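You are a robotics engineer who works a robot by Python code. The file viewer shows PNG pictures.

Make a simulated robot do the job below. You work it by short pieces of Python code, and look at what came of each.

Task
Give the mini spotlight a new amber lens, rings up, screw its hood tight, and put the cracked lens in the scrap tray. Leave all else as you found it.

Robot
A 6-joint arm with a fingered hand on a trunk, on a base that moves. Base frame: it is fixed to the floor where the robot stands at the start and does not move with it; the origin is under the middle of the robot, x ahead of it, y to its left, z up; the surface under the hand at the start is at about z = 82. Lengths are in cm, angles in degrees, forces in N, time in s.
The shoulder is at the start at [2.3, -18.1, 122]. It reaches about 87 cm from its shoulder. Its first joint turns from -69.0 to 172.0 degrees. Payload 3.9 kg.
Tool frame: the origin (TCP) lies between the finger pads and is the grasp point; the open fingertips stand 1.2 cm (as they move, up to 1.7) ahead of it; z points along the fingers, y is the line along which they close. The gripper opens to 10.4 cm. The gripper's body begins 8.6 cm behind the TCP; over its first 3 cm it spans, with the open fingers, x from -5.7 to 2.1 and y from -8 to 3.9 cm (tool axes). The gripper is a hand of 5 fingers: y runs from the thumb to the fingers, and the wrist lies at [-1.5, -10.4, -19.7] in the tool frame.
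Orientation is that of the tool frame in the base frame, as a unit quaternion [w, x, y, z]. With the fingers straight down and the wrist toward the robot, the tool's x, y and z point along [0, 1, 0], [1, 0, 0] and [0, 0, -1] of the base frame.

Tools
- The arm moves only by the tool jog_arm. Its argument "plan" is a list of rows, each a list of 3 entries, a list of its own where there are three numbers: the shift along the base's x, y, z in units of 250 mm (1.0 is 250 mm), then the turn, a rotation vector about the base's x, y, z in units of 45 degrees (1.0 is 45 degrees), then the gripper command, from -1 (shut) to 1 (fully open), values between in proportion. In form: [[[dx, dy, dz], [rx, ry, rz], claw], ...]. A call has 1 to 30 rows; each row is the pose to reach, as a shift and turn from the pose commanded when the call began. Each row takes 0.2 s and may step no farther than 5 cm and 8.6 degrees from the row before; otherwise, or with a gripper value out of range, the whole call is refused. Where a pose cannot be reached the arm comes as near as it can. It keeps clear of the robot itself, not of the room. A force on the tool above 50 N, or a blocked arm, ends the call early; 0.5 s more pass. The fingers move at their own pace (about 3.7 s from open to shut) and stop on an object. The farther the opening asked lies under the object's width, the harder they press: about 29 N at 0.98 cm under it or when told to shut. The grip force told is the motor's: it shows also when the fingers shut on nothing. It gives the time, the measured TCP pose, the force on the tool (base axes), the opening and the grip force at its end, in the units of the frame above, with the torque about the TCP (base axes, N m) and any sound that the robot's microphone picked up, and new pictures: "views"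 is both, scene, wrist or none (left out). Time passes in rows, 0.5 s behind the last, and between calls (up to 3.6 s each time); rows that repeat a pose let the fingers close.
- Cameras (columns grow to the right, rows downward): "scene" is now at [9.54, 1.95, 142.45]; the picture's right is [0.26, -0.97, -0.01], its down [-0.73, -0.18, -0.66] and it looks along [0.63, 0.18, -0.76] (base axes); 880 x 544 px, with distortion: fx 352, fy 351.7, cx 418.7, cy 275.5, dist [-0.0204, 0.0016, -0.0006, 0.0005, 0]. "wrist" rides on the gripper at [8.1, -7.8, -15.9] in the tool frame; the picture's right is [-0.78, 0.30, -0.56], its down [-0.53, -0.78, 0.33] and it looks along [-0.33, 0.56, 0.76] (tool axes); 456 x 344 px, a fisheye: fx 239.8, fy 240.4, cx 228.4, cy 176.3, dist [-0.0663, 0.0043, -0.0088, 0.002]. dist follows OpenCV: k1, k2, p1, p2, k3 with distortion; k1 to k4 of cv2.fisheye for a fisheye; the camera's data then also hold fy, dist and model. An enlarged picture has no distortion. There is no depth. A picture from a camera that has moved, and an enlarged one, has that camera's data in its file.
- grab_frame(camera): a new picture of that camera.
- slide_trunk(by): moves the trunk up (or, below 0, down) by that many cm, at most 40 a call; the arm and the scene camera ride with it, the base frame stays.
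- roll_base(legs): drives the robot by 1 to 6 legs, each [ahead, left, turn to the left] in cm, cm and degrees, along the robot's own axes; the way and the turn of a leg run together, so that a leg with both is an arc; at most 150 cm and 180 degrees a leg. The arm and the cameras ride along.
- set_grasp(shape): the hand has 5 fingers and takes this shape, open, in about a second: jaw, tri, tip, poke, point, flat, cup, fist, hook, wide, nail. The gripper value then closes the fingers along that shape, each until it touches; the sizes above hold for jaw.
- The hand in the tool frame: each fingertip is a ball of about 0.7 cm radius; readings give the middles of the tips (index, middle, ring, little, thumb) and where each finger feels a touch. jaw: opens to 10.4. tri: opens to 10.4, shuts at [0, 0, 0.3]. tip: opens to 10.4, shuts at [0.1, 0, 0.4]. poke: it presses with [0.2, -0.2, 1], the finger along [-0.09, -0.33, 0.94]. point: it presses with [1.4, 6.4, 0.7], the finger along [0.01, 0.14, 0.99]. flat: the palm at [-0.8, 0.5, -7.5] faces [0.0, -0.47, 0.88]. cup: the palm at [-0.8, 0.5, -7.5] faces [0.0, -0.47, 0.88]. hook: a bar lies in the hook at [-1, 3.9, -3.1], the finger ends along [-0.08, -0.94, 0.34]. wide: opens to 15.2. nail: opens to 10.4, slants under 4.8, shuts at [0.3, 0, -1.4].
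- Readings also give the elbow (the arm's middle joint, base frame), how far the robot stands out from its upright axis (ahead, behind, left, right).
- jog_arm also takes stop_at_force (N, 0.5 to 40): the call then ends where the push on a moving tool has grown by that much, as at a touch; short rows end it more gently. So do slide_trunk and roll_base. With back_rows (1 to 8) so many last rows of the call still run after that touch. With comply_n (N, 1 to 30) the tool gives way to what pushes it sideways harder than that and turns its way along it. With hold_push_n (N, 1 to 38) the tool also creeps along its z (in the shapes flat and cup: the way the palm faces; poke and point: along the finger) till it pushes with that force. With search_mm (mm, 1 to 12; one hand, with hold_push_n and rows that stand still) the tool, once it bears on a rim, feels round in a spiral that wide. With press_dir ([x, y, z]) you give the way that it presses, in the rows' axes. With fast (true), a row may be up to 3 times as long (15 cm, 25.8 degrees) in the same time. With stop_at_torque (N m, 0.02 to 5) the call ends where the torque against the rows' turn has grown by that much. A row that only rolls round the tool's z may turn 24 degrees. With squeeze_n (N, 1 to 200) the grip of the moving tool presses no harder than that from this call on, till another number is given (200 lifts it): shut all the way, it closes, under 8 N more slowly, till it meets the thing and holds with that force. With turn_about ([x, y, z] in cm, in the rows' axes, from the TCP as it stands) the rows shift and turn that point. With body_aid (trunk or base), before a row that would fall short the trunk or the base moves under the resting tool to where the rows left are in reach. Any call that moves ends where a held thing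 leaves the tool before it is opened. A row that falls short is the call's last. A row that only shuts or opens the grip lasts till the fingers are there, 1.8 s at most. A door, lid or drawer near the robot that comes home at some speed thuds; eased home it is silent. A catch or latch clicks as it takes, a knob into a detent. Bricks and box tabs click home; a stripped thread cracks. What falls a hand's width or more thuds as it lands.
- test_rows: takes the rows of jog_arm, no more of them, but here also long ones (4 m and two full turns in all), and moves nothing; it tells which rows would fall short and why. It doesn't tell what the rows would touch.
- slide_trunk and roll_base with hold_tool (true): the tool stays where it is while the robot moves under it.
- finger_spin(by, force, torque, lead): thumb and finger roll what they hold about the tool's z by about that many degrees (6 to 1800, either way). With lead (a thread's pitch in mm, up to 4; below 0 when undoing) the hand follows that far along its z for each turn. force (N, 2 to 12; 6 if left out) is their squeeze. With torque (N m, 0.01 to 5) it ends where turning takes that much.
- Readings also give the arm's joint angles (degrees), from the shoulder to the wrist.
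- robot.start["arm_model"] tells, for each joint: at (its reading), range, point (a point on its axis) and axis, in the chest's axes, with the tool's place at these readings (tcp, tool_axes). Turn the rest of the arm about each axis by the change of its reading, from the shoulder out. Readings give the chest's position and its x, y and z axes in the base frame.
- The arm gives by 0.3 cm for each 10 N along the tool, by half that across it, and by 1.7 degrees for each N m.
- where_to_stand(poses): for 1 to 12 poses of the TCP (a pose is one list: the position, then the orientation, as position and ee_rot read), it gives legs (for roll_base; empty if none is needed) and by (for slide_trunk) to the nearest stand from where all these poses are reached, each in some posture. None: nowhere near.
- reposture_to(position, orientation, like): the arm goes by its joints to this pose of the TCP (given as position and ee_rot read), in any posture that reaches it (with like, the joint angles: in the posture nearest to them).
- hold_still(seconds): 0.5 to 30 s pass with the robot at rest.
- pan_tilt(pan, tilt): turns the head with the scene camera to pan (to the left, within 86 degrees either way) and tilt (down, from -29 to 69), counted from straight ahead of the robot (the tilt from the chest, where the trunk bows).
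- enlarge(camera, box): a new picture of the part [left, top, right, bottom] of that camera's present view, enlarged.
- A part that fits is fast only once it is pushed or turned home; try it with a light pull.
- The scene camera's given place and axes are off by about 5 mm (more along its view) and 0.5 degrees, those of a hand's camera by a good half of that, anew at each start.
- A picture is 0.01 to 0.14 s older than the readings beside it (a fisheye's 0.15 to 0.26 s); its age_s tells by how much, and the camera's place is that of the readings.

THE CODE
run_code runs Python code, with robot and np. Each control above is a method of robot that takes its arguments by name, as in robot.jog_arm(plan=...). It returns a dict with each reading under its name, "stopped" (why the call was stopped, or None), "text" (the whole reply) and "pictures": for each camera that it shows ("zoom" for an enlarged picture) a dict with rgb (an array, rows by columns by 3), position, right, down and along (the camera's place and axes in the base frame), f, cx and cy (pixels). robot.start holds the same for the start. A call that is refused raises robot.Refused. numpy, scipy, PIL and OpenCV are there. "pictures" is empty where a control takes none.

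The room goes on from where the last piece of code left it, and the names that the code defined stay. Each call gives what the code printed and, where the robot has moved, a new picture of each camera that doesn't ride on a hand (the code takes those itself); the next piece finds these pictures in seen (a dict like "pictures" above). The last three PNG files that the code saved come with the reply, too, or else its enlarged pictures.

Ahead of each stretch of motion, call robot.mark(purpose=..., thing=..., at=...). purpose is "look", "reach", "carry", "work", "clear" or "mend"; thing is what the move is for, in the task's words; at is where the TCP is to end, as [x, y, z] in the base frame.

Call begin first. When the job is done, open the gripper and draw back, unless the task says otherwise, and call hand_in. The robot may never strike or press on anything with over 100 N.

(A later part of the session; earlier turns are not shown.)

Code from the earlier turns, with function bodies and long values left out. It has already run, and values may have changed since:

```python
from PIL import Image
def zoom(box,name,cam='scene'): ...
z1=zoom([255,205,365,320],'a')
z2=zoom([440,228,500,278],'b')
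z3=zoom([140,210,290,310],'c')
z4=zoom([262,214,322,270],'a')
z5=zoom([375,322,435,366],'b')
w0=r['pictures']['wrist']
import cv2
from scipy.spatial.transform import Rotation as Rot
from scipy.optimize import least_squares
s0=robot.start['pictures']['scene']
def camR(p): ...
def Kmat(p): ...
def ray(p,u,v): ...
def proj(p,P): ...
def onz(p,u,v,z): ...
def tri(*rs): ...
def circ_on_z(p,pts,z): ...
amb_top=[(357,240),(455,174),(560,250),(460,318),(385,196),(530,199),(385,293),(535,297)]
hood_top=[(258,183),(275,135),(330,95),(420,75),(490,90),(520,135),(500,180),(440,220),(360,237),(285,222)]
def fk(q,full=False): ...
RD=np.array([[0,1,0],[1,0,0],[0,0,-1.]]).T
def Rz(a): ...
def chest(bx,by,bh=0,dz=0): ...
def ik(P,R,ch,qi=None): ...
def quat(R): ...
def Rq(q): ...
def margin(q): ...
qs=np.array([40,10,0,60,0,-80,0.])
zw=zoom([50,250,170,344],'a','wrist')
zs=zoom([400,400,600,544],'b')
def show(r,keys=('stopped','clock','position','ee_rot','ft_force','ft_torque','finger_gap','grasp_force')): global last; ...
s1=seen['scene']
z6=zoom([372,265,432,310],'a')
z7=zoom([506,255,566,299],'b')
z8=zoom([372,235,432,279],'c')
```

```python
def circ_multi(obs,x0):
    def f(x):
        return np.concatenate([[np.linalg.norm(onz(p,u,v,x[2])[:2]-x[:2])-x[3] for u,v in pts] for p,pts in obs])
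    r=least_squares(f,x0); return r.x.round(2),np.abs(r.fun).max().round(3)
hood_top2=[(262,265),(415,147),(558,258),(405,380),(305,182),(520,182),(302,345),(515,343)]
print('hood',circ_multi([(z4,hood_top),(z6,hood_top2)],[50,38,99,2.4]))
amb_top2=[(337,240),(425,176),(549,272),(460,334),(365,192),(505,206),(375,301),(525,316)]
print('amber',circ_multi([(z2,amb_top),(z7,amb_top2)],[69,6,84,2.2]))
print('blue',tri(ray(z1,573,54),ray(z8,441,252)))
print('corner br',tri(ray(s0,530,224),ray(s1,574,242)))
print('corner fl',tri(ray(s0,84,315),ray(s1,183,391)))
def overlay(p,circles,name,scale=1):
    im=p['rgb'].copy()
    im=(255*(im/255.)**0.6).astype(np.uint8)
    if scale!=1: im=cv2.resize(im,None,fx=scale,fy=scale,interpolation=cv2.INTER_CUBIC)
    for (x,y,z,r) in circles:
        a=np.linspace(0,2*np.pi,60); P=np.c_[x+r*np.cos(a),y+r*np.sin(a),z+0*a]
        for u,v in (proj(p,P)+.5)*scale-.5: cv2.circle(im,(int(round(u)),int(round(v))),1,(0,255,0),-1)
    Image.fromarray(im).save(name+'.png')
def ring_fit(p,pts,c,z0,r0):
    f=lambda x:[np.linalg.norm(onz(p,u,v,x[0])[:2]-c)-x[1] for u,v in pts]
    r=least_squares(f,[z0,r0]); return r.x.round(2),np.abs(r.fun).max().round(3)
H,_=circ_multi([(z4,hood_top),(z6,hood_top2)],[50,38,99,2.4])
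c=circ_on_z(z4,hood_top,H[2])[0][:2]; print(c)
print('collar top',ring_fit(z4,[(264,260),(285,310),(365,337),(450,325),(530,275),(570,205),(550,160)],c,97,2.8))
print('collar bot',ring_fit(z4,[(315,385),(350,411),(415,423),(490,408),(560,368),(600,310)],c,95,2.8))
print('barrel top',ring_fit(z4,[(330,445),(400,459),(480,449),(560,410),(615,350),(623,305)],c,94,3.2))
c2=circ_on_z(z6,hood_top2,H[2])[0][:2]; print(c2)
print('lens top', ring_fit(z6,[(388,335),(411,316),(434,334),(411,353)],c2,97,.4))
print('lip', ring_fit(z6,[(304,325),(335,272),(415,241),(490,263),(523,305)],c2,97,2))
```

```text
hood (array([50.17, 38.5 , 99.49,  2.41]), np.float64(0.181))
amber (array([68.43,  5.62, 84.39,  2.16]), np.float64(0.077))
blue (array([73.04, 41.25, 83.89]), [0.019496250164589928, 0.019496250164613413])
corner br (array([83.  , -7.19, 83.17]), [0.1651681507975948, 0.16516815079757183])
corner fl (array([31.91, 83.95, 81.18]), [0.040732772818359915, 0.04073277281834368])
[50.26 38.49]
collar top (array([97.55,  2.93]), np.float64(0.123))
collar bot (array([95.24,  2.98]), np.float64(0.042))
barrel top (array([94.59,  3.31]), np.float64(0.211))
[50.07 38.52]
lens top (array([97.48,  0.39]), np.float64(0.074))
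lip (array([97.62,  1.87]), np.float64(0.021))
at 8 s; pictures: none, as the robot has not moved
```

```python
def cur_ch(): return np.array(last['chest position']),np.array(last['chest axes']).T
ch=cur_ch()
for P in [(50.15,38.5,97.2),(50.15,38.5,105)]:
  for yaw in range(30,136,15):
    q,e=ik(P,Rz(yaw)@RD,ch,qs); _,_,pts=fk(q,True); W=[ch[1]@p+ch[0] for p in pts]
    cam=np.array(P)+Rz(yaw)@RD@[8.1,-7.8,-15.9]
    print(yaw,q.round(0),round(e,2),'elbow',W[2].round(0),'wrist',W[4].round(0),proj(s1,[W[2],W[4],cam,P]).round(0).tolist())
```

```text
30 [ -1.  15.   0. 124.   3. -87.  21.] 0.0 elbow [ 21.  14. 102.] wrist [ 42.  32. 117.] [[549.0, 453.0], [433.0, 260.0], [367.0, 285.0], [400.0, 293.0]]
45 [ -4.  25.   0. 126.  19. -82.  14.] 0.0 elbow [ 24.  10. 104.] wrist [ 44.  30. 117.] [[584.0, 429.0], [447.0, 251.0], [385.0, 289.0], [400.0, 293.0]]
60 [ -5.  35.   0. 125.  35. -77.   5.] 0.0 elbow [ 27.   6. 107.] wrist [ 46.  29. 117.] [[613.0, 402.0], [456.0, 240.0], [405.0, 289.0], [400.0, 293.0]]
75 [ -4.  41.   0. 122.  50. -73.  -8.] 0.0 elbow [ 30.   4. 109.] wrist [ 49.  28. 117.] [[629.0, 377.0], [461.0, 229.0], [424.0, 284.0], [400.0, 293.0]]
90 [ -0.  44.   0. 118.  63. -75. -24.] 0.0 elbow [ 32.   4. 110.] wrist [ 52.  28. 117.] [[628.0, 359.0], [461.0, 217.0], [440.0, 276.0], [400.0, 293.0]]
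105 [  5.  43.   0. 112.  72. -83. -41.] 0.0 elbow [ 33.   6. 110.] wrist [ 54.  29. 117.] [[612.0, 350.0], [456.0, 206.0], [453.0, 266.0], [400.0, 293.0]]
120 [ 11.  40.   0. 106.  76. -94. -55.] 0.0 elbow [ 34.   9. 110.] wrist [ 57.  30. 117.] [[587.0, 344.0], [448.0, 197.0], [460.0, 254.0], [400.0, 293.0]]
135 [  17.   36.    0.  100.   77. -106.  -69.] 0.0 elbow [ 35.  13. 109.] wrist [ 59.  32. 117.] [[560.0, 339.0], [437.0, 189.0], [463.0, 242.0], [400.0, 293.0]]
30 [   7.   18.    0.  132.    7. -103.   23.] 0.0 elbow [ 26.  16. 103.] wrist [ 42.  32. 125.] [[533.0, 415.0], [435.0, 219.0], [360.0, 249.0], [398.0, 268.0]]
45 [  3.  33.   0. 133.  27. -94.  22.] 0.0 elbow [ 29.   9. 106.] wrist [ 44.  30. 125.] [[585.0, 387.0], [450.0, 210.0], [381.0, 253.0], [398.0, 268.0]]
60 [ -0.  47.   0. 132.  44. -82.  16.] 0.0 elbow [ 32.   4. 111.] wrist [ 46.  29. 125.] [[634.0, 352.0], [461.0, 199.0], [403.0, 252.0], [398.0, 268.0]]
75 [ -1.  55.   0. 129.  59. -74.   3.] 0.0 elbow [ 35.   2. 115.] wrist [ 49.  28. 125.] [[660.0, 325.0], [466.0, 187.0], [425.0, 248.0], [398.0, 268.0]]
90 [  3.  56.   0. 124.  72. -75. -14.] 0.0 elbow [ 36.   2. 116.] wrist [ 52.  28. 125.] [[656.0, 313.0], [466.0, 176.0], [443.0, 240.0], [398.0, 268.0]]
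105 [ 10.  53.   0. 119.  81. -84. -31.] 0.0 elbow [ 37.   4. 115.] wrist [ 54.  29. 125.] [[632.0, 312.0], [461.0, 165.0], [457.0, 229.0], [398.0, 268.0]]
120 [ 16.  48.   0. 112.  85. -97. -46.] 0.0 elbow [ 37.   8. 114.] wrist [ 57.  30. 125.] [[601.0, 312.0], [452.0, 156.0], [465.0, 217.0], [398.0, 268.0]]
135 [  23.   42.    0.  106.   87. -110.  -59.] 0.0 elbow [ 38.  12. 112.] wrist [ 59.  32. 125.] [[570.0, 311.0], [439.0, 149.0], [468.0, 204.0], [398.0, 268.0]]
at 8 s; pictures: none, as the robot has not moved
```

```python
from scipy.interpolate import CubicSpline, PchipInterpolator
def cur(): return np.array(last['position'],float),Rq(last['ee_rot'])
def claw(gap): return float(np.clip(gap/10.4*2-1,-1,1))
def mkpath(ways,Rt,g0,g1,step=3.5,astep=6.5,nmin=3,ease=True,rspan=(0,1)):
    """smooth path through way points (bezier with the ways as control points)"""
    p0,r0=cur(); C=np.array([p0]+[np.array(w,float) for w in ways])
    ts=np.linspace(0,1,400)
    def bez(t):
        B=C.copy()
        while len(B)>1: B=B[:-1]*(1-t)+B[1:]*t
        return B[0]
    Pp=np.array([bez(t) for t in ts]); S=np.r_[0,np.cumsum(np.linalg.norm(np.diff(Pp,axis=0),axis=1))]+ts*1e-6
    rv=Rot.from_matrix(Rt@r0.T).as_rotvec(degrees=True) if Rt is not None else np.zeros(3)
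    k=1.3 if ease else 1
    n=int(max(nmin,np.ceil(k*S[-1]/step),np.ceil(k*np.linalg.norm(rv)/astep/(rspan[1]-rspan[0]))))
    n=min(n,30)
    u=np.arange(1,n+1)/n
    if ease:
        a=0.22; vm=1/(1-a)
        u=np.where(u<a,vm*u*u/(2*a),np.where(u>1-a,1-vm*(1-u)**2/(2*a),vm*(u-a/2)))
    rows=[];poses=[]
    for s in u:
        P=np.array([np.interp(s*S[-1],S,Pp[:,i]) for i in range(3)])
        sr=np.clip((s-rspan[0])/(rspan[1]-rspan[0]),0,1)
        rows.append([((P-p0)/25).tolist(),(rv*sr/45).tolist(),float(g0+(g1-g0)*min(1,s*1.3))])
        poses.append((P,Rot.from_rotvec(rv*sr,degrees=True).as_matrix()@r0))
    return rows,poses
def check(poses,verbose=True):
    q=np.array(last['joint angles']); ch=cur_ch()
    for P,R in poses:
        q,e=ik(P,R,ch,q); _,_,pts=fk(q,True)
        if verbose: print(P.round(1),q.round(0),round(e,2),round(margin(q),1),(ch[1]@pts[2]+ch[0]).round(0))
R90=Rz(90)@RD
SP=np.array([50.15,38.5])
rows,poses=mkpath([(54,52,118),(51,39,112),(*SP,104.5)],R90,1,claw(8.6))
check(poses)
print(robot.test_rows(plan=rows)['text'])
```

```text
[ 50.1  65.8 129.9] [  68.  -17.    0.   81.  -15. -112.    3.] 0.0 2.9 [ 28.  47. 125.]
[ 50.4  64.7 129. ] [  66.  -16.    0.   84.  -13. -113.    1.] 0.0 1.9 [ 29.  47. 124.]
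[ 50.8  62.8 127.4] [  63.  -13.    0.   89.  -10. -115.   -2.] 0.0 0.2 [ 29.  45. 122.]
[ 51.3  60.3 125.4] [  58.  -10.    0.   94.   -5. -115.   -6.] 0.87 0.0 [ 30.  44. 119.]
[ 51.7  57.6 123.4] [  53.   -6.    0.  100.    2. -115.   -8.] 1.71 0.0 [ 31.  41. 117.]
[ 51.9  55.  121.4] [  48.    0.    0.  106.   12. -115.   -8.] 2.22 0.0 [ 32.  37. 114.]
[ 52.   52.3 119.4] [  43.    9.    0.  112.   25. -115.   -6.] 2.02 0.0 [ 34.  32. 112.]
[ 52.   49.7 117.5] [  38.   16.    0.  117.   35. -115.   -4.] 0.97 0.0 [ 35.  28. 111.]
[ 51.9  47.  115.5] [  34.   23.    0.  120.   44. -113.   -3.] 0.0 2.1 [ 36.  23. 110.]
[ 51.6  44.5 113.4] [  27.   33.    0.  123.   54. -105.   -2.] 0.0 10.1 [ 37.  17. 111.]
[ 51.3  42.1 111.1] [ 19.  43.   0. 125.  62. -94.  -4.] 0.0 19.1 [ 37.  10. 112.]
[ 50.8  40.  108.6] [ 11.  52.   0. 126.  68. -83.  -7.] 0.0 18.4 [ 37.   5. 115.]
[ 50.4  38.9 106.4] [  5.  56.   0. 125.  71. -77. -11.] 0.0 18.8 [ 36.   3. 116.]
[ 50.2  38.6 105. ] [  3.  56.   0. 124.  72. -75. -14.] 0.0 19.5 [ 36.   2. 116.]
[ 50.2  38.5 104.5] [  3.  56.   0. 124.  72. -75. -15.] 0.0 19.9 [ 36.   2. 116.]
would fall short: row 4, 5, 6, 7, 8, 9, 10, 11, 12, 13, 14, 15 (row 4: joint 5 at its end (1 is at the shoulder); short by 2.9 cm and 3.0 degrees; another posture of the arm reaches the last pose; with body_aid the robot looks for a place from which the rows are in reach)
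fingertips at the last pose, as now bent (base frame): [[49.3, 44.3, 104.3], [51.0, 44.4, 104.2], [52.7, 44.4, 104.6], [54.2, 44.2, 106.5], [49.9, 32.6, 104.4]]
at 8 s; pictures: scene
```

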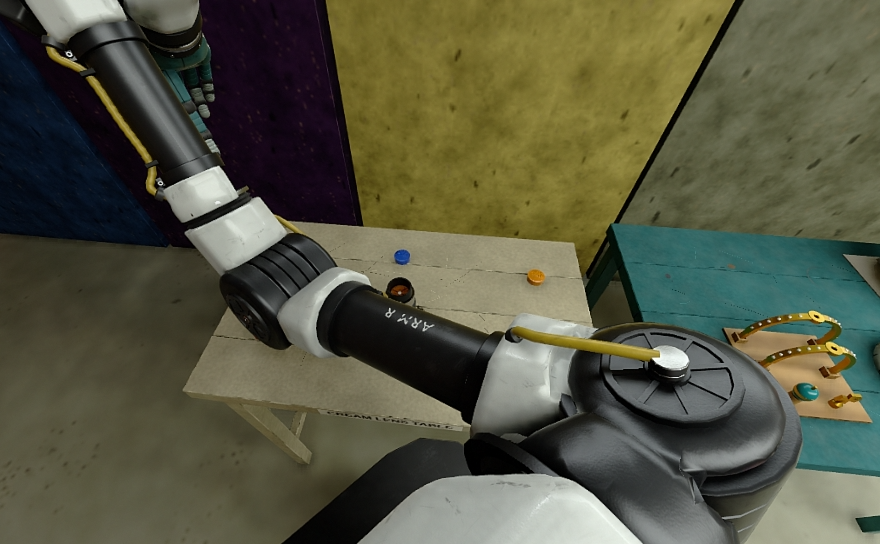

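```python
rows,poses=mkpath([(58,57,118),(54,41,109),(*SP,104.5)],R90,1,claw(8.6),step=4.2)
check(poses)
print(robot.test_rows(plan=rows)['text'])
```

```text
[ 50.3  65.8 129.7] [  68.  -17.    0.   81.  -15. -112.    3.] 0.0 3.1 [ 28.  47. 125.]
[ 51.2  64.7 128.3] [  65.  -14.    0.   83.  -12. -112.    0.] 0.0 2.9 [ 29.  46. 124.]
[ 52.4  62.6 125.9] [  62.  -11.    0.   88.   -6. -113.   -3.] 0.0 2.2 [ 30.  44. 121.]
[ 53.5  60.  123.3] [  57.   -6.    0.   93.    2. -114.   -6.] 0.0 1.3 [ 32.  42. 119.]
[ 54.2  57.2 120.6] [  52.   -0.    0.   99.   10. -114.   -8.] 0.0 0.7 [ 33.  39. 116.]
[ 54.6  54.3 118.1] [  46.    6.    0.  104.   20. -114.   -9.] 0.0 0.9 [ 34.  35. 114.]
[ 54.6  51.3 115.6] [  41.   13.    0.  109.   30. -112.   -9.] 0.0 2.7 [ 35.  30. 112.]
[ 54.3  48.2 113.2] [  34.   21.    0.  113.   41. -108.   -9.] 0.0 6.6 [ 36.  24. 110.]
[ 53.7  45.2 110.8] [  27.   31.    0.  117.   52. -102.   -9.] 0.0 13.2 [ 36.  18. 110.]
[ 52.8  42.3 108.4] [ 18.  41.   0. 120.  61. -93. -10.] 0.0 22.4 [ 36.  11. 111.]
[ 51.5  40.  106.3] [ 10.  50.   0. 122.  68. -83. -13.] 0.0 21.8 [ 36.   6. 114.]
[ 50.5  38.8 105. ] [  5.  54.   0. 124.  71. -77. -14.] 0.0 20.4 [ 36.   3. 115.]
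[ 50.2  38.5 104.5] [  3.  56.   0. 124.  72. -75. -15.] 0.0 19.9 [ 36.   2. 116.]
every row is in reach
fingertips at the last pose, as now bent (base frame): [[49.3, 44.3, 104.3], [51.0, 44.4, 104.2], [52.7, 44.4, 104.6], [54.2, 44.2, 106.5], [49.9, 32.6, 104.4]]
at 8 s; pictures: scene
```

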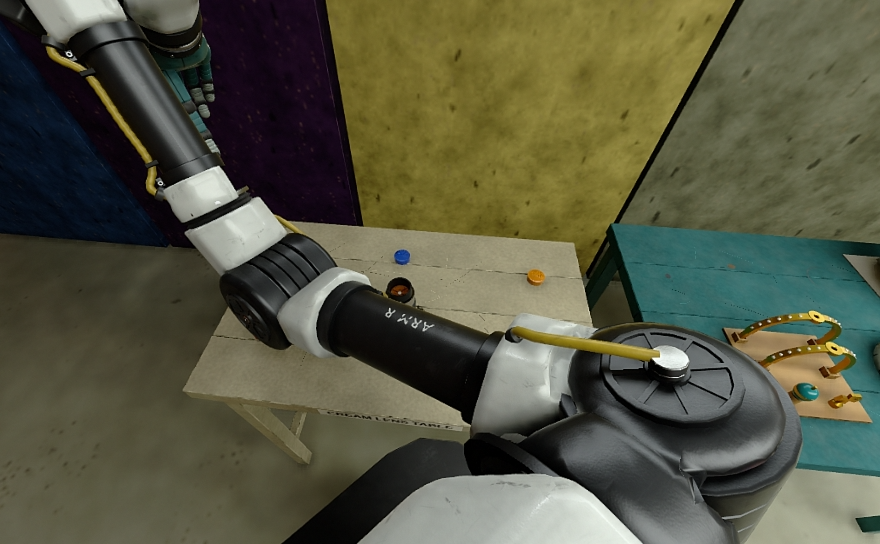

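```python
robot.mark(purpose='reach',thing='hood of the mini spotlight',at=[50.15,38.5,97.2])
show(robot.set_grasp(shape='tip'))
rows,poses=mkpath([(59,57,117.5),(54,41,109),(*SP,104.0)],R90,1,claw(8.4),step=4.2)
show(robot.jog_arm(plan=rows,views='both'))
w1=last['pictures']['wrist']; s2=last['pictures']['scene']
HC=lambda c:[(*c,99.5,2.41),(*c,97.6,2.95),(*c,95.25,2.95)]
overlay(w1,HC(SP),'a',2)
z9=zoom([340,225,470,345],'b')
```

```text
clock: 8.8
position: [49.98, 66.18, 130.24]
ee_rot: [-0.001, 0.383, 0.924, 0.0]
ft_force: [0.7, 0.6, -0.4]
ft_torque: [0.03, 0.03, 0.01]
finger_gap: 10.32
grasp_force: 0.1
shape: tip
fingertips: [[0.11, 5.74, 0.35], [-0.94, -0.39, -4.58], [-2.51, -0.72, -5.35], [-3.75, -0.97, -5.64], [-0.01, -5.9, 0.22]]
joint angles: [68.3, -17.9, 0.0, 80.7, -16.5, -112.4, 3.1]
elbow: [28.04, 47.43, 125.09]
trunk travel left (down, up): [-44.4, 1.3]
robot x, y, heading: [-0.12, 30.97, 44.6]
stands out: [66.9, 31.5, 28.8, 28.4]
chest position: [-1.7, 28.97, 134.1]
chest axes: [[0.7079, 0.7063, -0.0025], [-0.7063, 0.7079, 0.0013], [0.0027, 0.0009, 1.0]]
head pan, tilt: [-40.0, 50.0]
clock: 12.8
position: [49.89, 38.39, 104.05]
ee_rot: [0.0, 0.001, 1.0, -0.002]
ft_force: [0.1, -0.3, 1.1]
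ft_torque: [-0.02, 0.03, 0.0]
finger_gap: 8.97
grasp_force: 15.4
shape: tip
fingertips: [[-0.01, 4.55, 0.61], [-0.87, -0.37, -4.67], [-2.55, -0.71, -5.57], [-3.55, -0.87, -6.19], [-0.04, -5.04, 0.3]]
joint angles: [2.0, 54.8, 0.0, 125.4, 69.8, -75.6, -13.9]
elbow: [35.25, 2.32, 115.06]
joints allow a turn about the tool's z of: [130.0, -50.0]
trunk travel left (down, up): [-44.4, 1.3]
robot x, y, heading: [-0.12, 30.97, 44.6]
stands out: [46.5, 31.5, 28.8, 53.6]
chest position: [-1.71, 28.64, 134.07]
chest axes: [[0.7079, 0.7063, -0.001], [-0.7063, 0.7079, 0.0035], [0.0032, -0.0018, 1.0]]
head pan, tilt: [-40.0, 50.0]
at 13 s; pictures: scene, a.png, b.png
```

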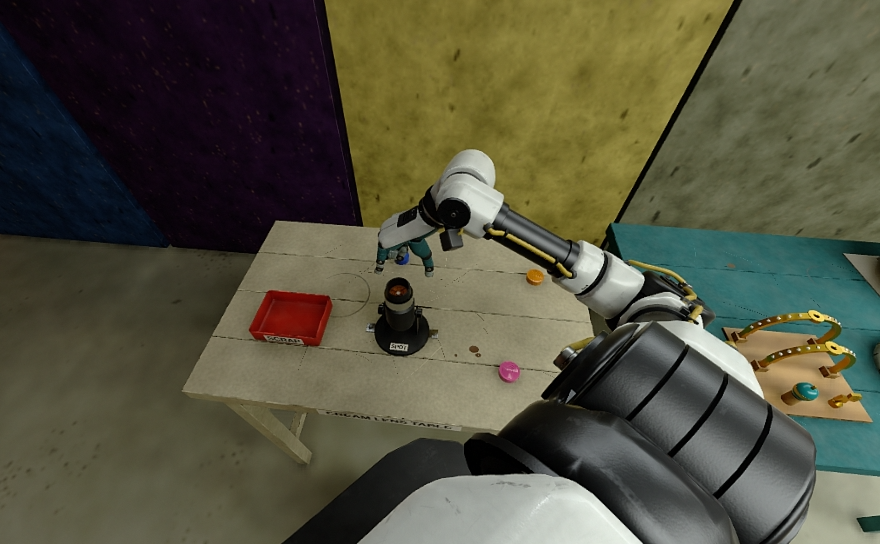

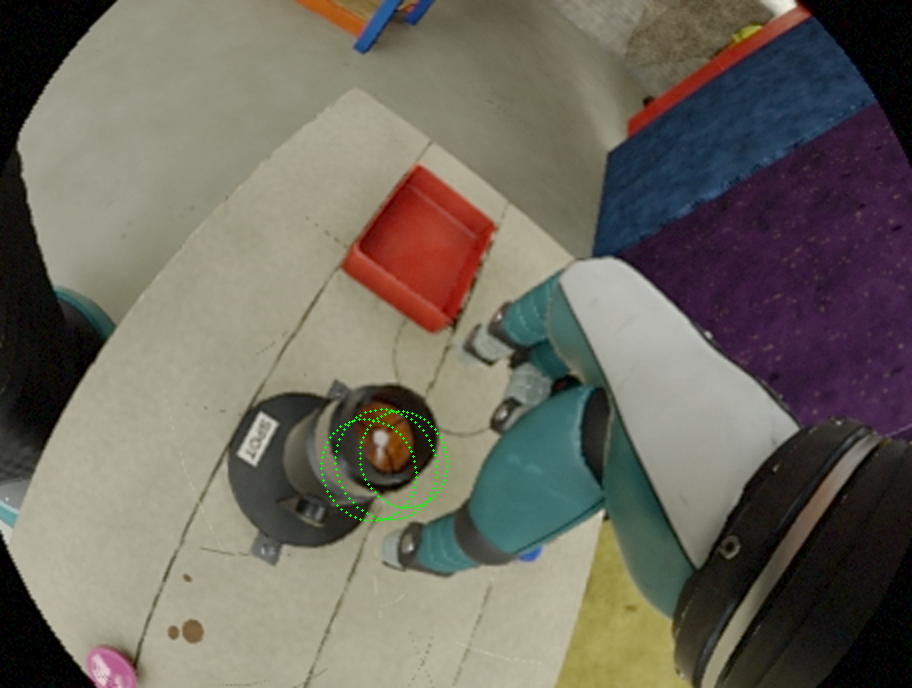

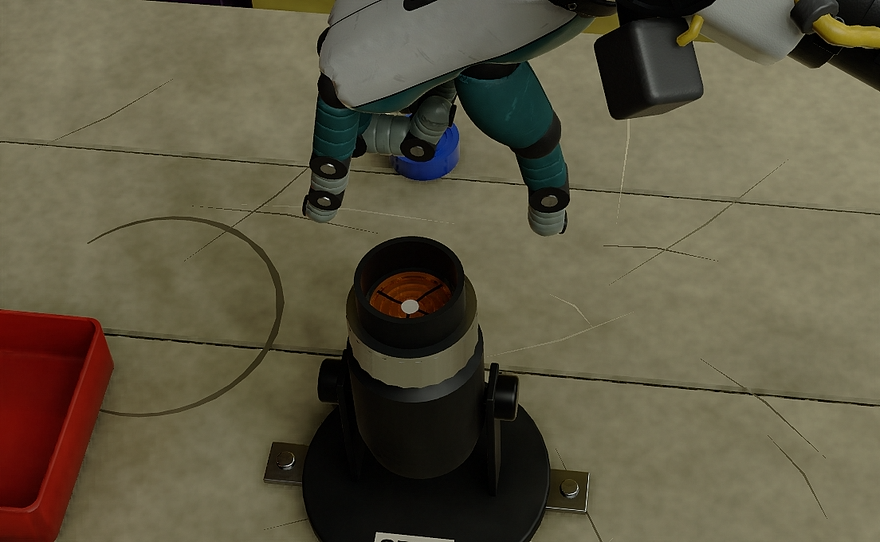

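```python
r=robot.grab_frame(camera='wrist'); print(r['text']); w1=r['pictures']['wrist']; print(w1['position'])
zw1=zoom([130,160,270,300],'x','wrist'); print({k:v for k,v in zw1.items() if k!='rgb'})
def tipsW(r=None):
    r=last if r is None else r
    return np.array(r['position'])+np.array(r['fingertips'])@Rq(r['ee_rot']).T
T=tipsW()
overlay(zw1,HC(SP)+[(*T[0],.1),(*T[4],.1)],'a',2)
z9=zoom([360,255,445,315],'x')
overlay(z9,HC(SP)+[(*T[0],.1),(*T[4],.1)],'b',1)
```

```text
taken
[ 41.74  30.69 120.08]
{'position': array([ 41.74,  30.69, 120.08]), 'right': array([0.78, 0.29, 0.55]), 'down': array([ 0.53, -0.78, -0.33]), 'along': array([ 0.34,  0.55, -0.76]), 'f': 648.3, 'cx': 326.8, 'cy': 47.0, 'age_s': 0.22}
at 13 s; pictures: a.png, x.png, b.png
```

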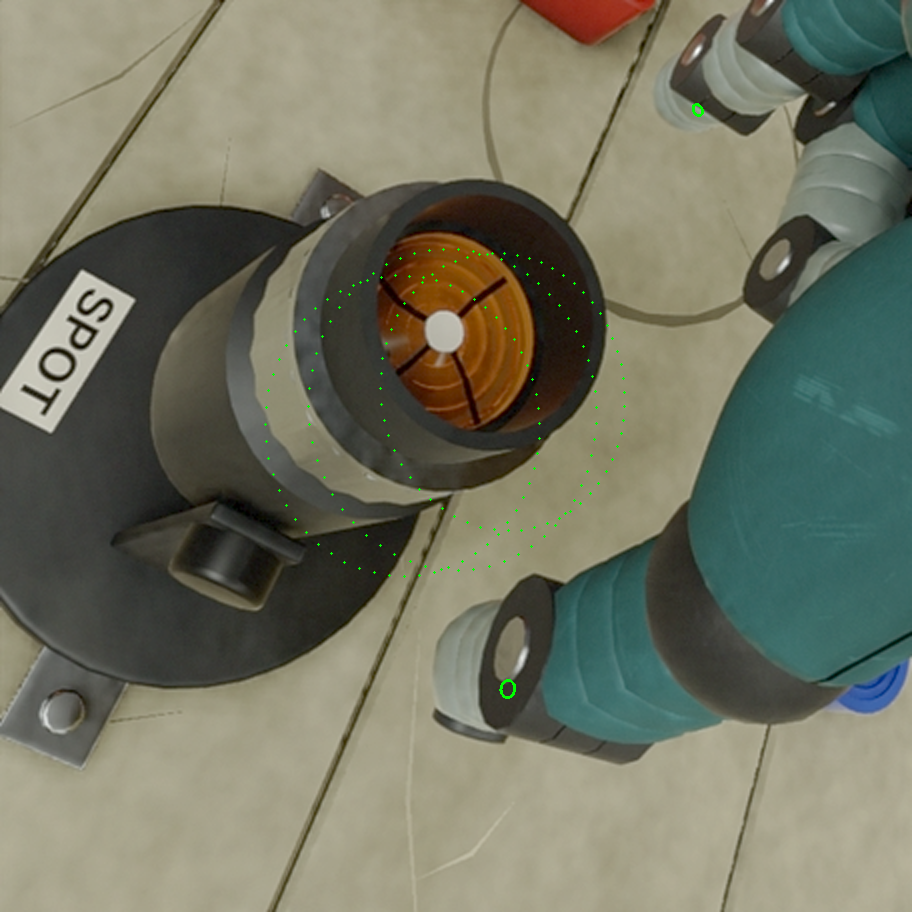

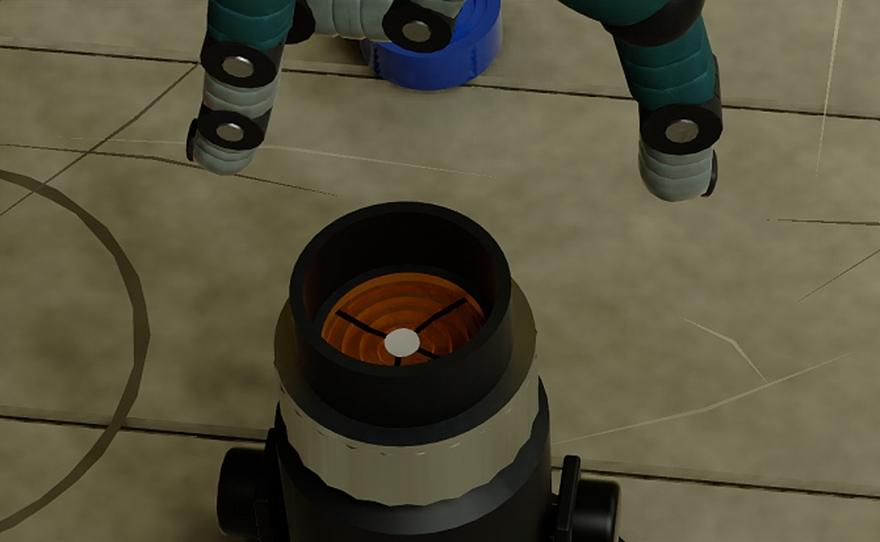

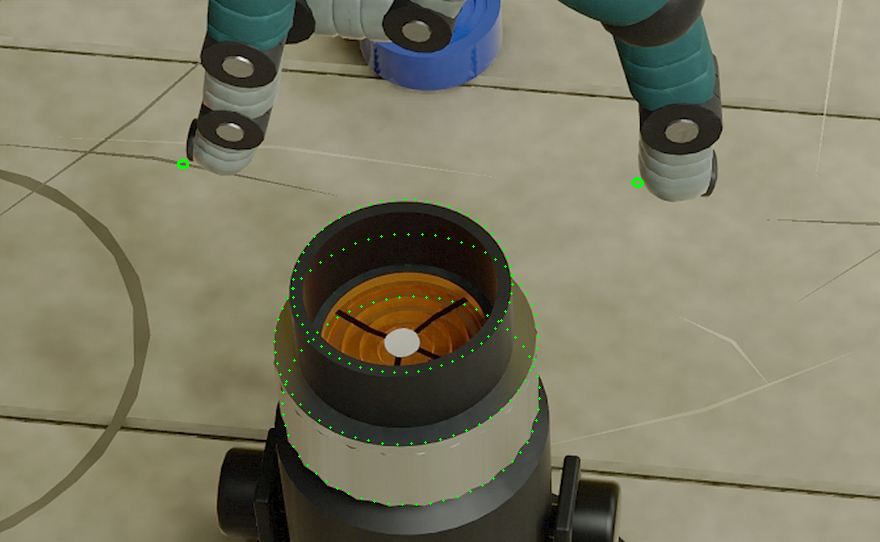

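```python
z10=zoom([380,310,530,400],'a')
zw2=zoom([30,200,174,344],'x','wrist'); overlay(zw2,[],'b',2)
zw3=zoom([140,30,280,175],'x','wrist'); overlay(zw3,[],'c',2)
Image.fromarray(z10['rgb']).save('a.png'); import os; os.remove('x.png')
```

```text
at 13 s; pictures: b.png, c.png, a.png
```

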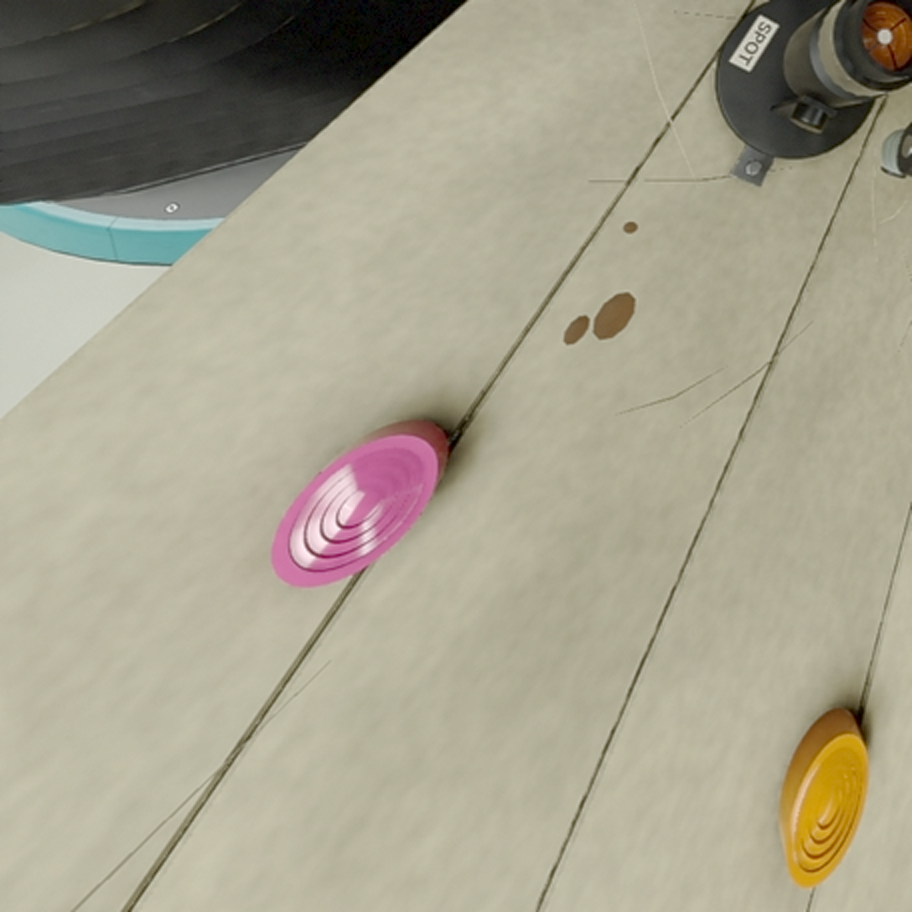

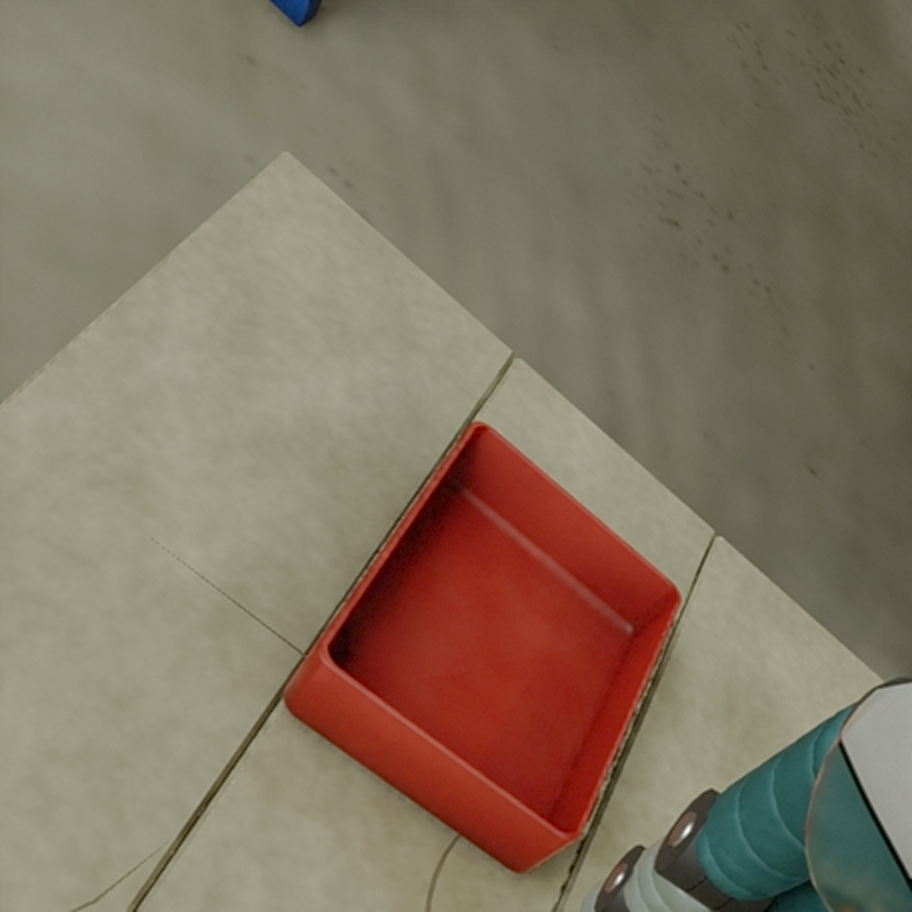

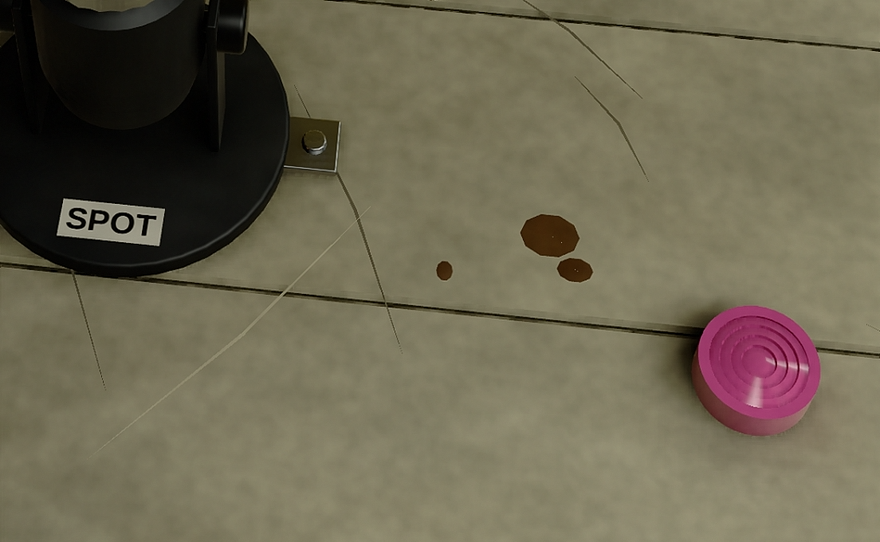

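```python
def h2(u,v): return ((u+.5)/2-.5,(v+.5)/2-.5)
def corr(p,d):
    R=camR(p); q=dict(p); R2=R@Rot.from_rotvec(d[3:],degrees=True).as_matrix()
    q['position']=np.array(p['position'])+R@d[:3]; q['right'],q['down'],q['along']=R2.T; return q
OBS={ # name: [(cam, pic, uv, sigma px)]
 'dot':[('s',z6,(411,334.5),2),('s',z9,(402,342),2),('w',zw1,h2(444,331),.6)],
 'lab1':[('s',z1,(358,434),1.5),('s',z10,(64,199),1.5),('w',zw1,h2(135,299),.8)],
 'lab2':[('s',z1,(437,453),1.5),('s',z10,(165,209),1.5),('w',zw1,h2(51,432),.8)],
 'lab3':[('s',z1,(341,461),1.5),('s',z10,(56,235),1.5),('w',zw1,h2(82,270),.8)],
 'st1':[('s',z1,(754.5,521),1.5),('s',z10,(550,235.5),1.5),('w',zw2,h2(614.5,315.5),.8)],
 'st2':[('s',z10,(575,270),1.5),('w',zw2,h2(576,330),.8)],
 'st3':[('s',z1,(654,536),2),('s',z10,(444.5,270.5),1.5),('w',zw2,h2(630,227.5),.8)],
 'pink':[('s',z5,(416,240),4),('s',z10,(760,361),2),('w',zw2,h2(361,507),2)],
 'amber':[('s',z2,(458,245),3),('s',z7,(443,254),3),('w',zw2,h2(828,806),2)],
 'blue':[('s',z1,(573,53),2),('s',z8,(441,251),3)],
 'cfl':[('s',s0,(84,315),1),('s',s2,(183,391),1),('w',zw3,h2(287,150),1)],
 'cbr':[('s',s0,(530,224),1),('s',s1,(574,242),1),('w',w0,h2(324,315),1)],
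 'gap2':[('s',z3,(210,117),2),('w',zw3,h2(716,534),1)],
 'scr':[('s',z3,(433,431),2),('w',zw3,h2(304,654),1)],
}
ONT=['st1','st2','st3','cfl','cbr','gap2','scr']
KNOWN=[('s',z9,(222,147),5,T[0]),('s',z9,(675,168),5,T[4]),('w',zw1,h2(690,94),4,T[0]),('w',zw1,h2(490,668),6,T[4])]
def ba():
    names=list(OBS)
    X0=np.concatenate([tri(*[ray(p,*uv) for c,p,uv,s in OBS[n]])[0] for n in names])
    def f(x):
        D={'s':x[:6],'w':x[6:12]}; zt=x[12]; X=x[13:].reshape(-1,3); res=[]
        for n,P in zip(names,X):
            for c,p,uv,s in OBS[n]: res+=list((proj(corr(p,D[c]),P)[0]-uv)/s)
            if n in ONT: res.append((P[2]-zt)/.05)
        for c,p,uv,s,P in KNOWN: res+=list((proj(corr(p,D[c]),P)[0]-uv)/s)
        res+=list(x[:6]/[.4,.4,.7,.4,.4,.4])+list(x[6:12]/[.25,.25,.4,.25,.25,.25])
        return np.array(res)
    r=least_squares(f,np.r_[np.zeros(12),82.3,X0],loss='soft_l1')
    print('scene',r.x[:6],'wrist',r.x[6:12],'zt',r.x[12],'rms',np.sqrt(np.mean(r.fun**2)),'max',np.abs(r.fun).max())
    PTS=dict(zip(names,r.x[13:].reshape(-1,3)))
    return r.x[:6],r.x[6:12],r.x[12],PTS,r
DS,DW,ZT,PTS,rr=ba()
for k,v in PTS.items(): print(k,v)
print(rr.fun.round(1))
hood_w=[h2(*a) for a in [(374,290),(470,180),(607,325),(505,450),(400,210),(560,222),(410,400),(580,412)]]
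print('hood',circ_multi([(corr(z4,DS),hood_top),(corr(z6,DS),hood_top2),(corr(zw1,DW),hood_w)],[50,38,99,2.4]))
```

```text
scene [-0.05  0.11 -0.46 -0.18 -0.66 -0.05] wrist [ 0.13  0.25  0.01 -0.09 -0.   -0.2 ] zt 82.22826928943603 rms 0.3548839697510584 max 1.638162445041678
dot [49.61 39.44 97.37]
lab1 [45.87 41.48 83.03]
lab2 [45.78 37.48 83.01]
lab3 [44.29 41.52 83.  ]
st1 [46.39 22.48 82.22]
st2 [44.99 21.52 82.23]
st3 [44.52 26.52 82.23]
pink [41.14 15.06 83.72]
amber [68.37  6.52 83.78]
blue [72.49 42.4  83.8 ]
cfl [30.79 84.41 82.22]
cbr [83.21 -6.3  82.23]
gap2 [58.   83.89 82.23]
scr [43.66 60.61 82.24]
[ 0.1 -0.  -0.   0.2  0.1 -0.   0.2  0.1 -0.3 -0.4 -0.2  0.  -0.3  0.2 -0.  -0.2  0.   0.2 -0.3  0.2  0.3  0.   0.2 -0.  -0.  -0.  -0.  -0.1 -0.2 -0.  -0.1
  0.1 -0.  -0.  -0.1  0.  -0.2  0.   0.1 -0.  -0.   0.  -0.   0.2 -0.2 -0.2  0.2 -0.2 -0.1 -0.   0.   0.1 -0.1 -0.1 -0.1 -0.   0.1  0.  -0.   0.2 -1.4 -0.3
 -0.4 -0.5 -0.1 -0.1  0.2 -0.2 -0.2  0.8  0.2 -0.2  0.   0.3  0.   0.1 -0.4 -0.  -0.6  0.7  0.4  1.   0.2  0.6  0.3  0.1 -0.2 -0.  -0.1  0.5 -0.1 -0.1  0.3
 -0.7 -0.5 -1.6 -0.1  0.5  1.   0.  -0.4 -0.  -0.8]
hood (array([49.61, 39.36, 99.5 ,  2.4 ]), np.float64(0.159))
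at 13 s; pictures: none, as the robot has not moved
```

```python
S=lambda p:corr(p,DS); W=lambda p:corr(p,DW)
P,R=cur()
for nm,a,b in [('mid dip',(417,32),(775,260)),('idx dip',(230,131),(694,54)),('thumb ip',(681,130),(510,650))]:
    X,e=tri(ray(S(z9),*a),ray(W(zw1),*h2(*b))); print(nm,R.T@(X-P),e)
SP=np.array([49.62,39.42])
print('collar top',ring_fit(S(z9),[(275,350),(305,412),(400,445),(500,408),(536,340)],SP,97,2.8),ring_fit(W(zw1),[h2(*a) for a in [(295,320),(325,425),(400,485),(470,490),(330,220)]],SP,97,2.8))
print('collar bot',ring_fit(S(z9),[(282,420),(320,482),(405,505),(490,480),(537,415)],SP,95,2.8))
overlay(W(zw1),HC(SP)+[(*T[0],.1),(*T[4],.1)],'a',2)
```

```text
mid dip [-0.17  0.23 -3.24] [0.01920159395253395, 0.019201593952530887]
idx dip [ 0.85  4.11 -0.94] [0.04628937781089823, 0.0462893778109007]
thumb ip [ 1.05 -5.24 -2.16] [0.0224749529045557, 0.022474952904565172]
collar top (array([97.51,  2.93]), np.float64(0.08)) (array([97.61,  3.  ]), np.float64(0.076))
collar bot (array([95.19,  2.98]), np.float64(0.048))
at 13 s; pictures: a.png
```

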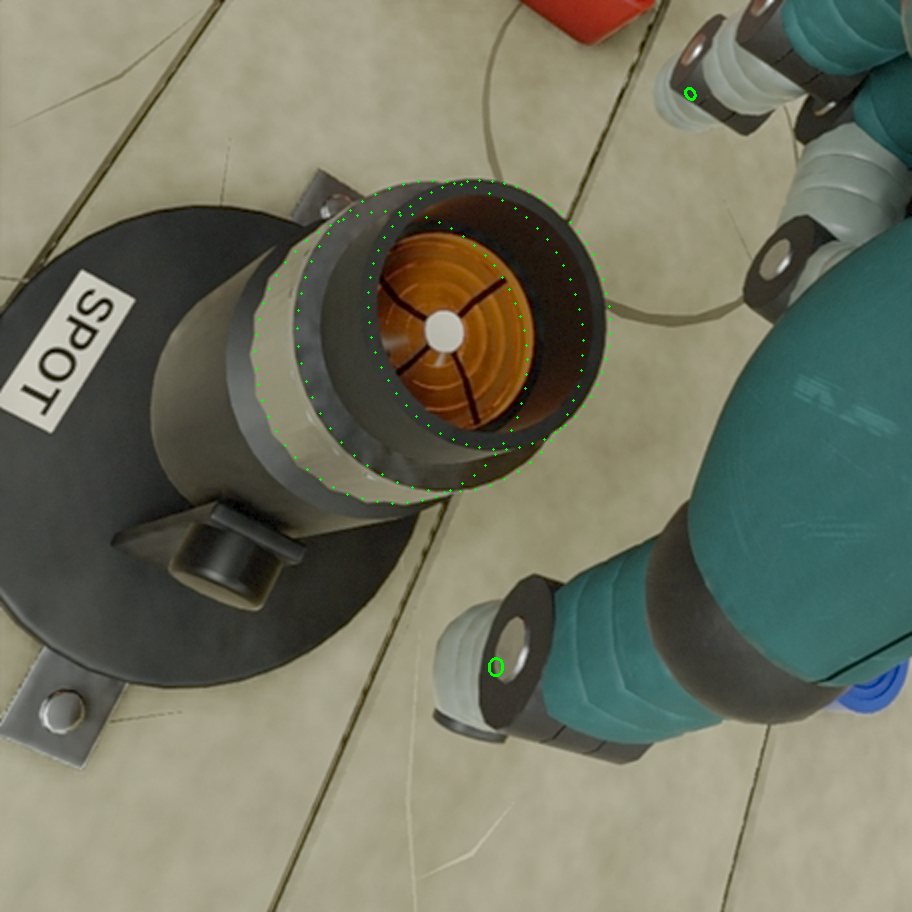

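```python
rows,poses=mkpath([(*SP,102.5),(*SP,101),(*SP,97.45)],R90,claw(8.4),claw(7.6),step=1.8)
show(robot.jog_arm(plan=rows))
def look(circ=None,sb=[360,255,445,320],wb=[140,140,290,290]):
    global zs,zw
    T=tipsW(); c=list(circ or [])+[(*T[0],.05),(*T[4],.05)]
    zs=S(robot.enlarge(camera='scene',box=sb)['pictures']['zoom']); zw=W(robot.enlarge(camera='wrist',box=wb)['pictures']['zoom'])
    overlay(zs,c,'a',1); overlay(zw,c,'b',2); print('tips',T[[0,4]].round(2).tolist())
look(HC(SP))
```

```text
clock: 14.3
position: [49.65, 39.6, 97.37]
ee_rot: [-0.001, -0.002, 1.0, 0.003]
ft_force: [0.3, -1.0, -0.3]
ft_torque: [-0.05, -0.02, 0.02]
finger_gap: 8.64
grasp_force: 0.1
shape: tip
fingertips: [[-0.01, 4.55, 0.61], [-0.87, -0.37, -4.67], [-2.55, -0.71, -5.57], [-3.55, -0.87, -6.19], [0.04, -4.6, 0.29]]
joint angles: [1.1, 40.6, 0.0, 119.0, 60.2, -78.5, -23.8]
elbow: [31.11, 6.44, 109.3]
joints allow a turn about the tool's z of: [140.0, -50.0]
trunk travel left (down, up): [-44.4, 1.3]
robot x, y, heading: [-0.12, 30.97, 44.6]
stands out: [47.2, 31.5, 28.8, 47.7]
chest position: [-1.73, 28.67, 134.07]
chest axes: [[0.7079, 0.7063, -0.001], [-0.7063, 0.7079, 0.0032], [0.003, -0.0016, 1.0]]
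head pan, tilt: [-40.0, 50.0]
tips [[49.64, 44.15, 96.79], [49.63, 35.0, 97.05]]
at 14 s; pictures: scene, a.png, b.png
```

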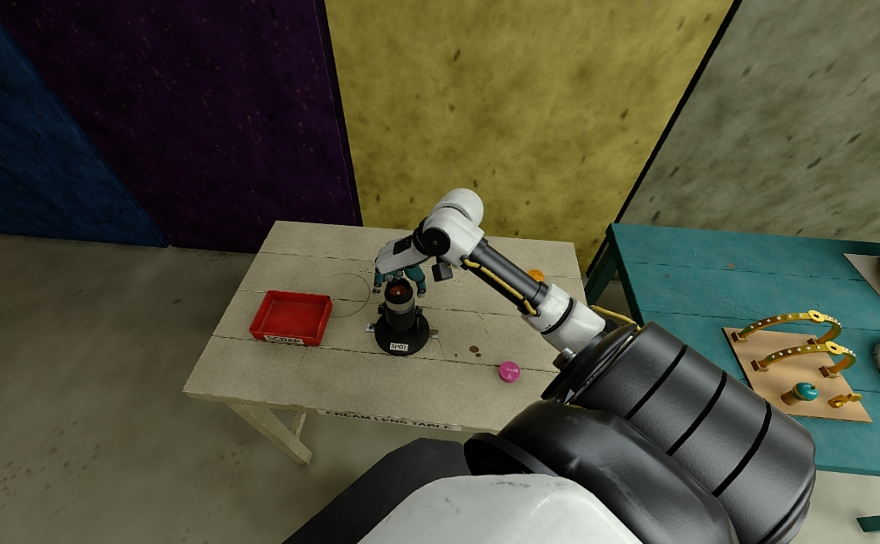

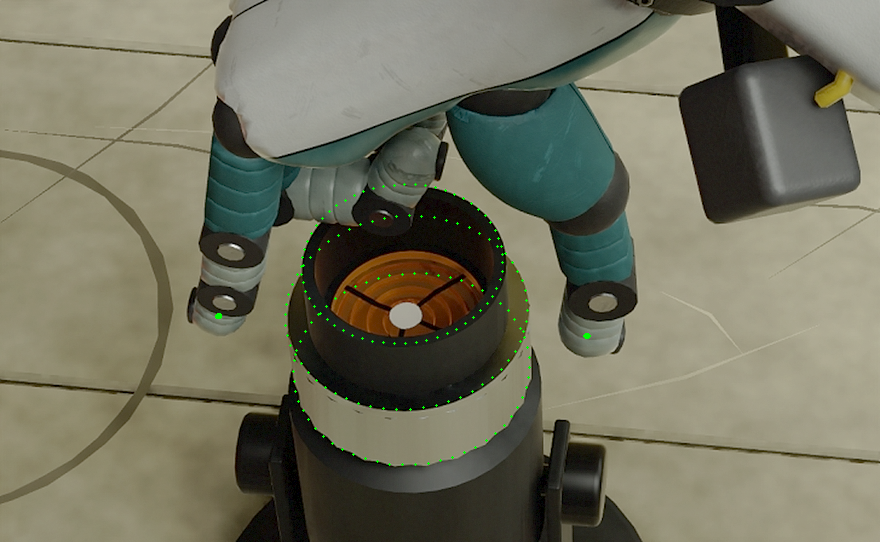

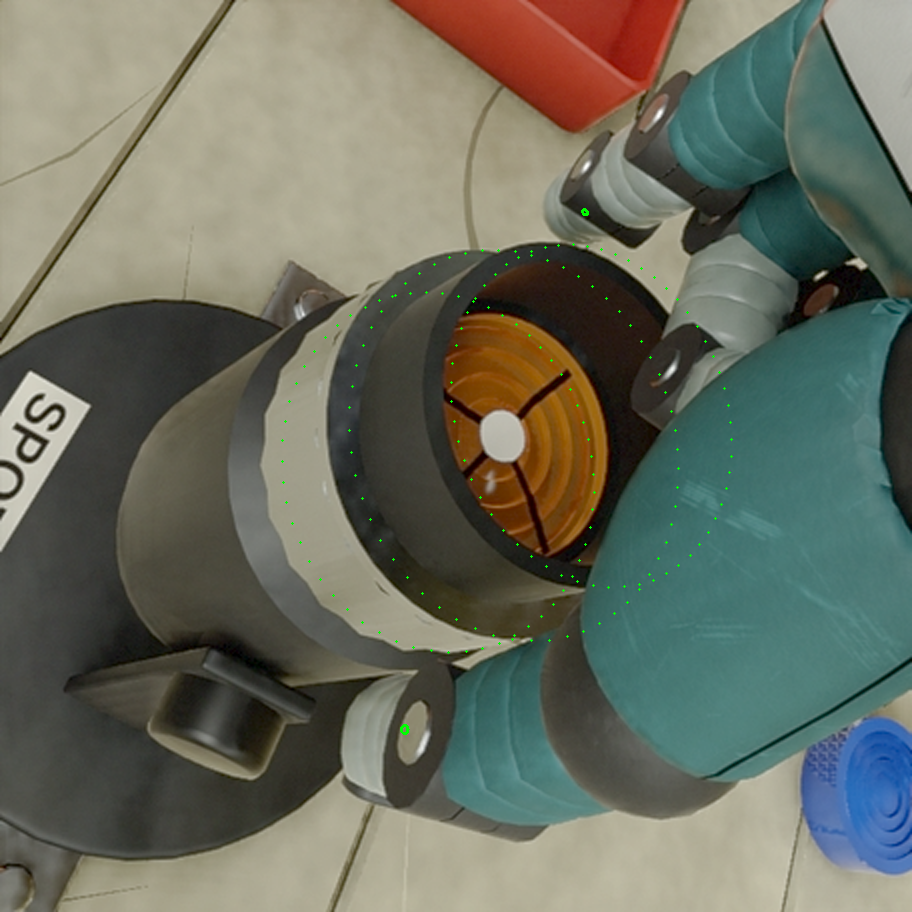

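```python
P,R=cur()
print('dot wrist',onz(zw,*h2(503,436),97.37),'scene',onz(zs,405.5,315.5,97.37), tri(ray(zw,*h2(503,436)),ray(zs,405.5,315.5)))
zwr=robot.enlarge(camera='wrist',box=[140,140,290,290])['pictures']['zoom']; zsr=robot.enlarge(camera='scene',box=[360,255,445,320])['pictures']['zoom']
print('cam in tool',R.T@(zwr['position']-P), R.T@camR(zwr))
P1,R1=np.array([49.89, 38.39, 104.05]),Rq([0.0, 0.001, 1.0, -0.002])
print('cam in tool',R1.T@(zw1['position']-P1), Rot.from_matrix((R1.T@camR(zw1))@(R.T@camR(zwr)).T).as_rotvec(degrees=True))
OBS['dot']+=[('w',zwr,h2(503,436),1.5),('s',zsr,(405.5,315.5),2)]
OBS['lab1']+=[('w',zwr,h2(90,406),1.5)]; OBS['lab3']+=[('w',zwr,h2(30,372),1.5)]
T2=tipsW()
KNOWN+=[('s',zsr,(218,311),5,T2[0]),('s',zsr,(590,328),5,T2[4])]
a=ba(); print(a[3]['dot'])
hw=[h2(*a) for a in [(424,385),(460,290),(550,241),(640,285),(440,470),(500,555),(570,586)]]
for z in (99.3,99.5,99.7): print(z,circ_on_z(zw,hw,z))
```

```text
dot wrist [49.36 39.31 97.37] scene [49.61 39.45 97.37] (array([49.43, 39.37, 97.45]), [0.11532824892588438, 0.1153282489259029])
cam in tool [  8.22  -7.85 -16.04] [[-0.78 -0.54 -0.33]
 [ 0.3  -0.78  0.56]
 [-0.56  0.33  0.76]]
cam in tool [  8.13  -7.78 -16.  ] [0.09 0.01 0.23]
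scene [-0.1   0.04 -0.47 -0.28 -0.63 -0.1 ] wrist [ 0.22  0.27  0.05 -0.06 -0.24 -0.11] zt 82.19398493984323 rms 0.5913593560981997 max 3.8094298629229875
[49.63 39.47 97.24]
99.3 (array([49.38, 39.32,  2.42]), np.float64(0.051))
99.5 (array([49.27, 39.21,  2.39]), np.float64(0.05))
99.7 (array([49.16, 39.1 ,  2.35]), np.float64(0.049))
at 14 s; pictures: 038_zoom.png, 039_zoom.png
```

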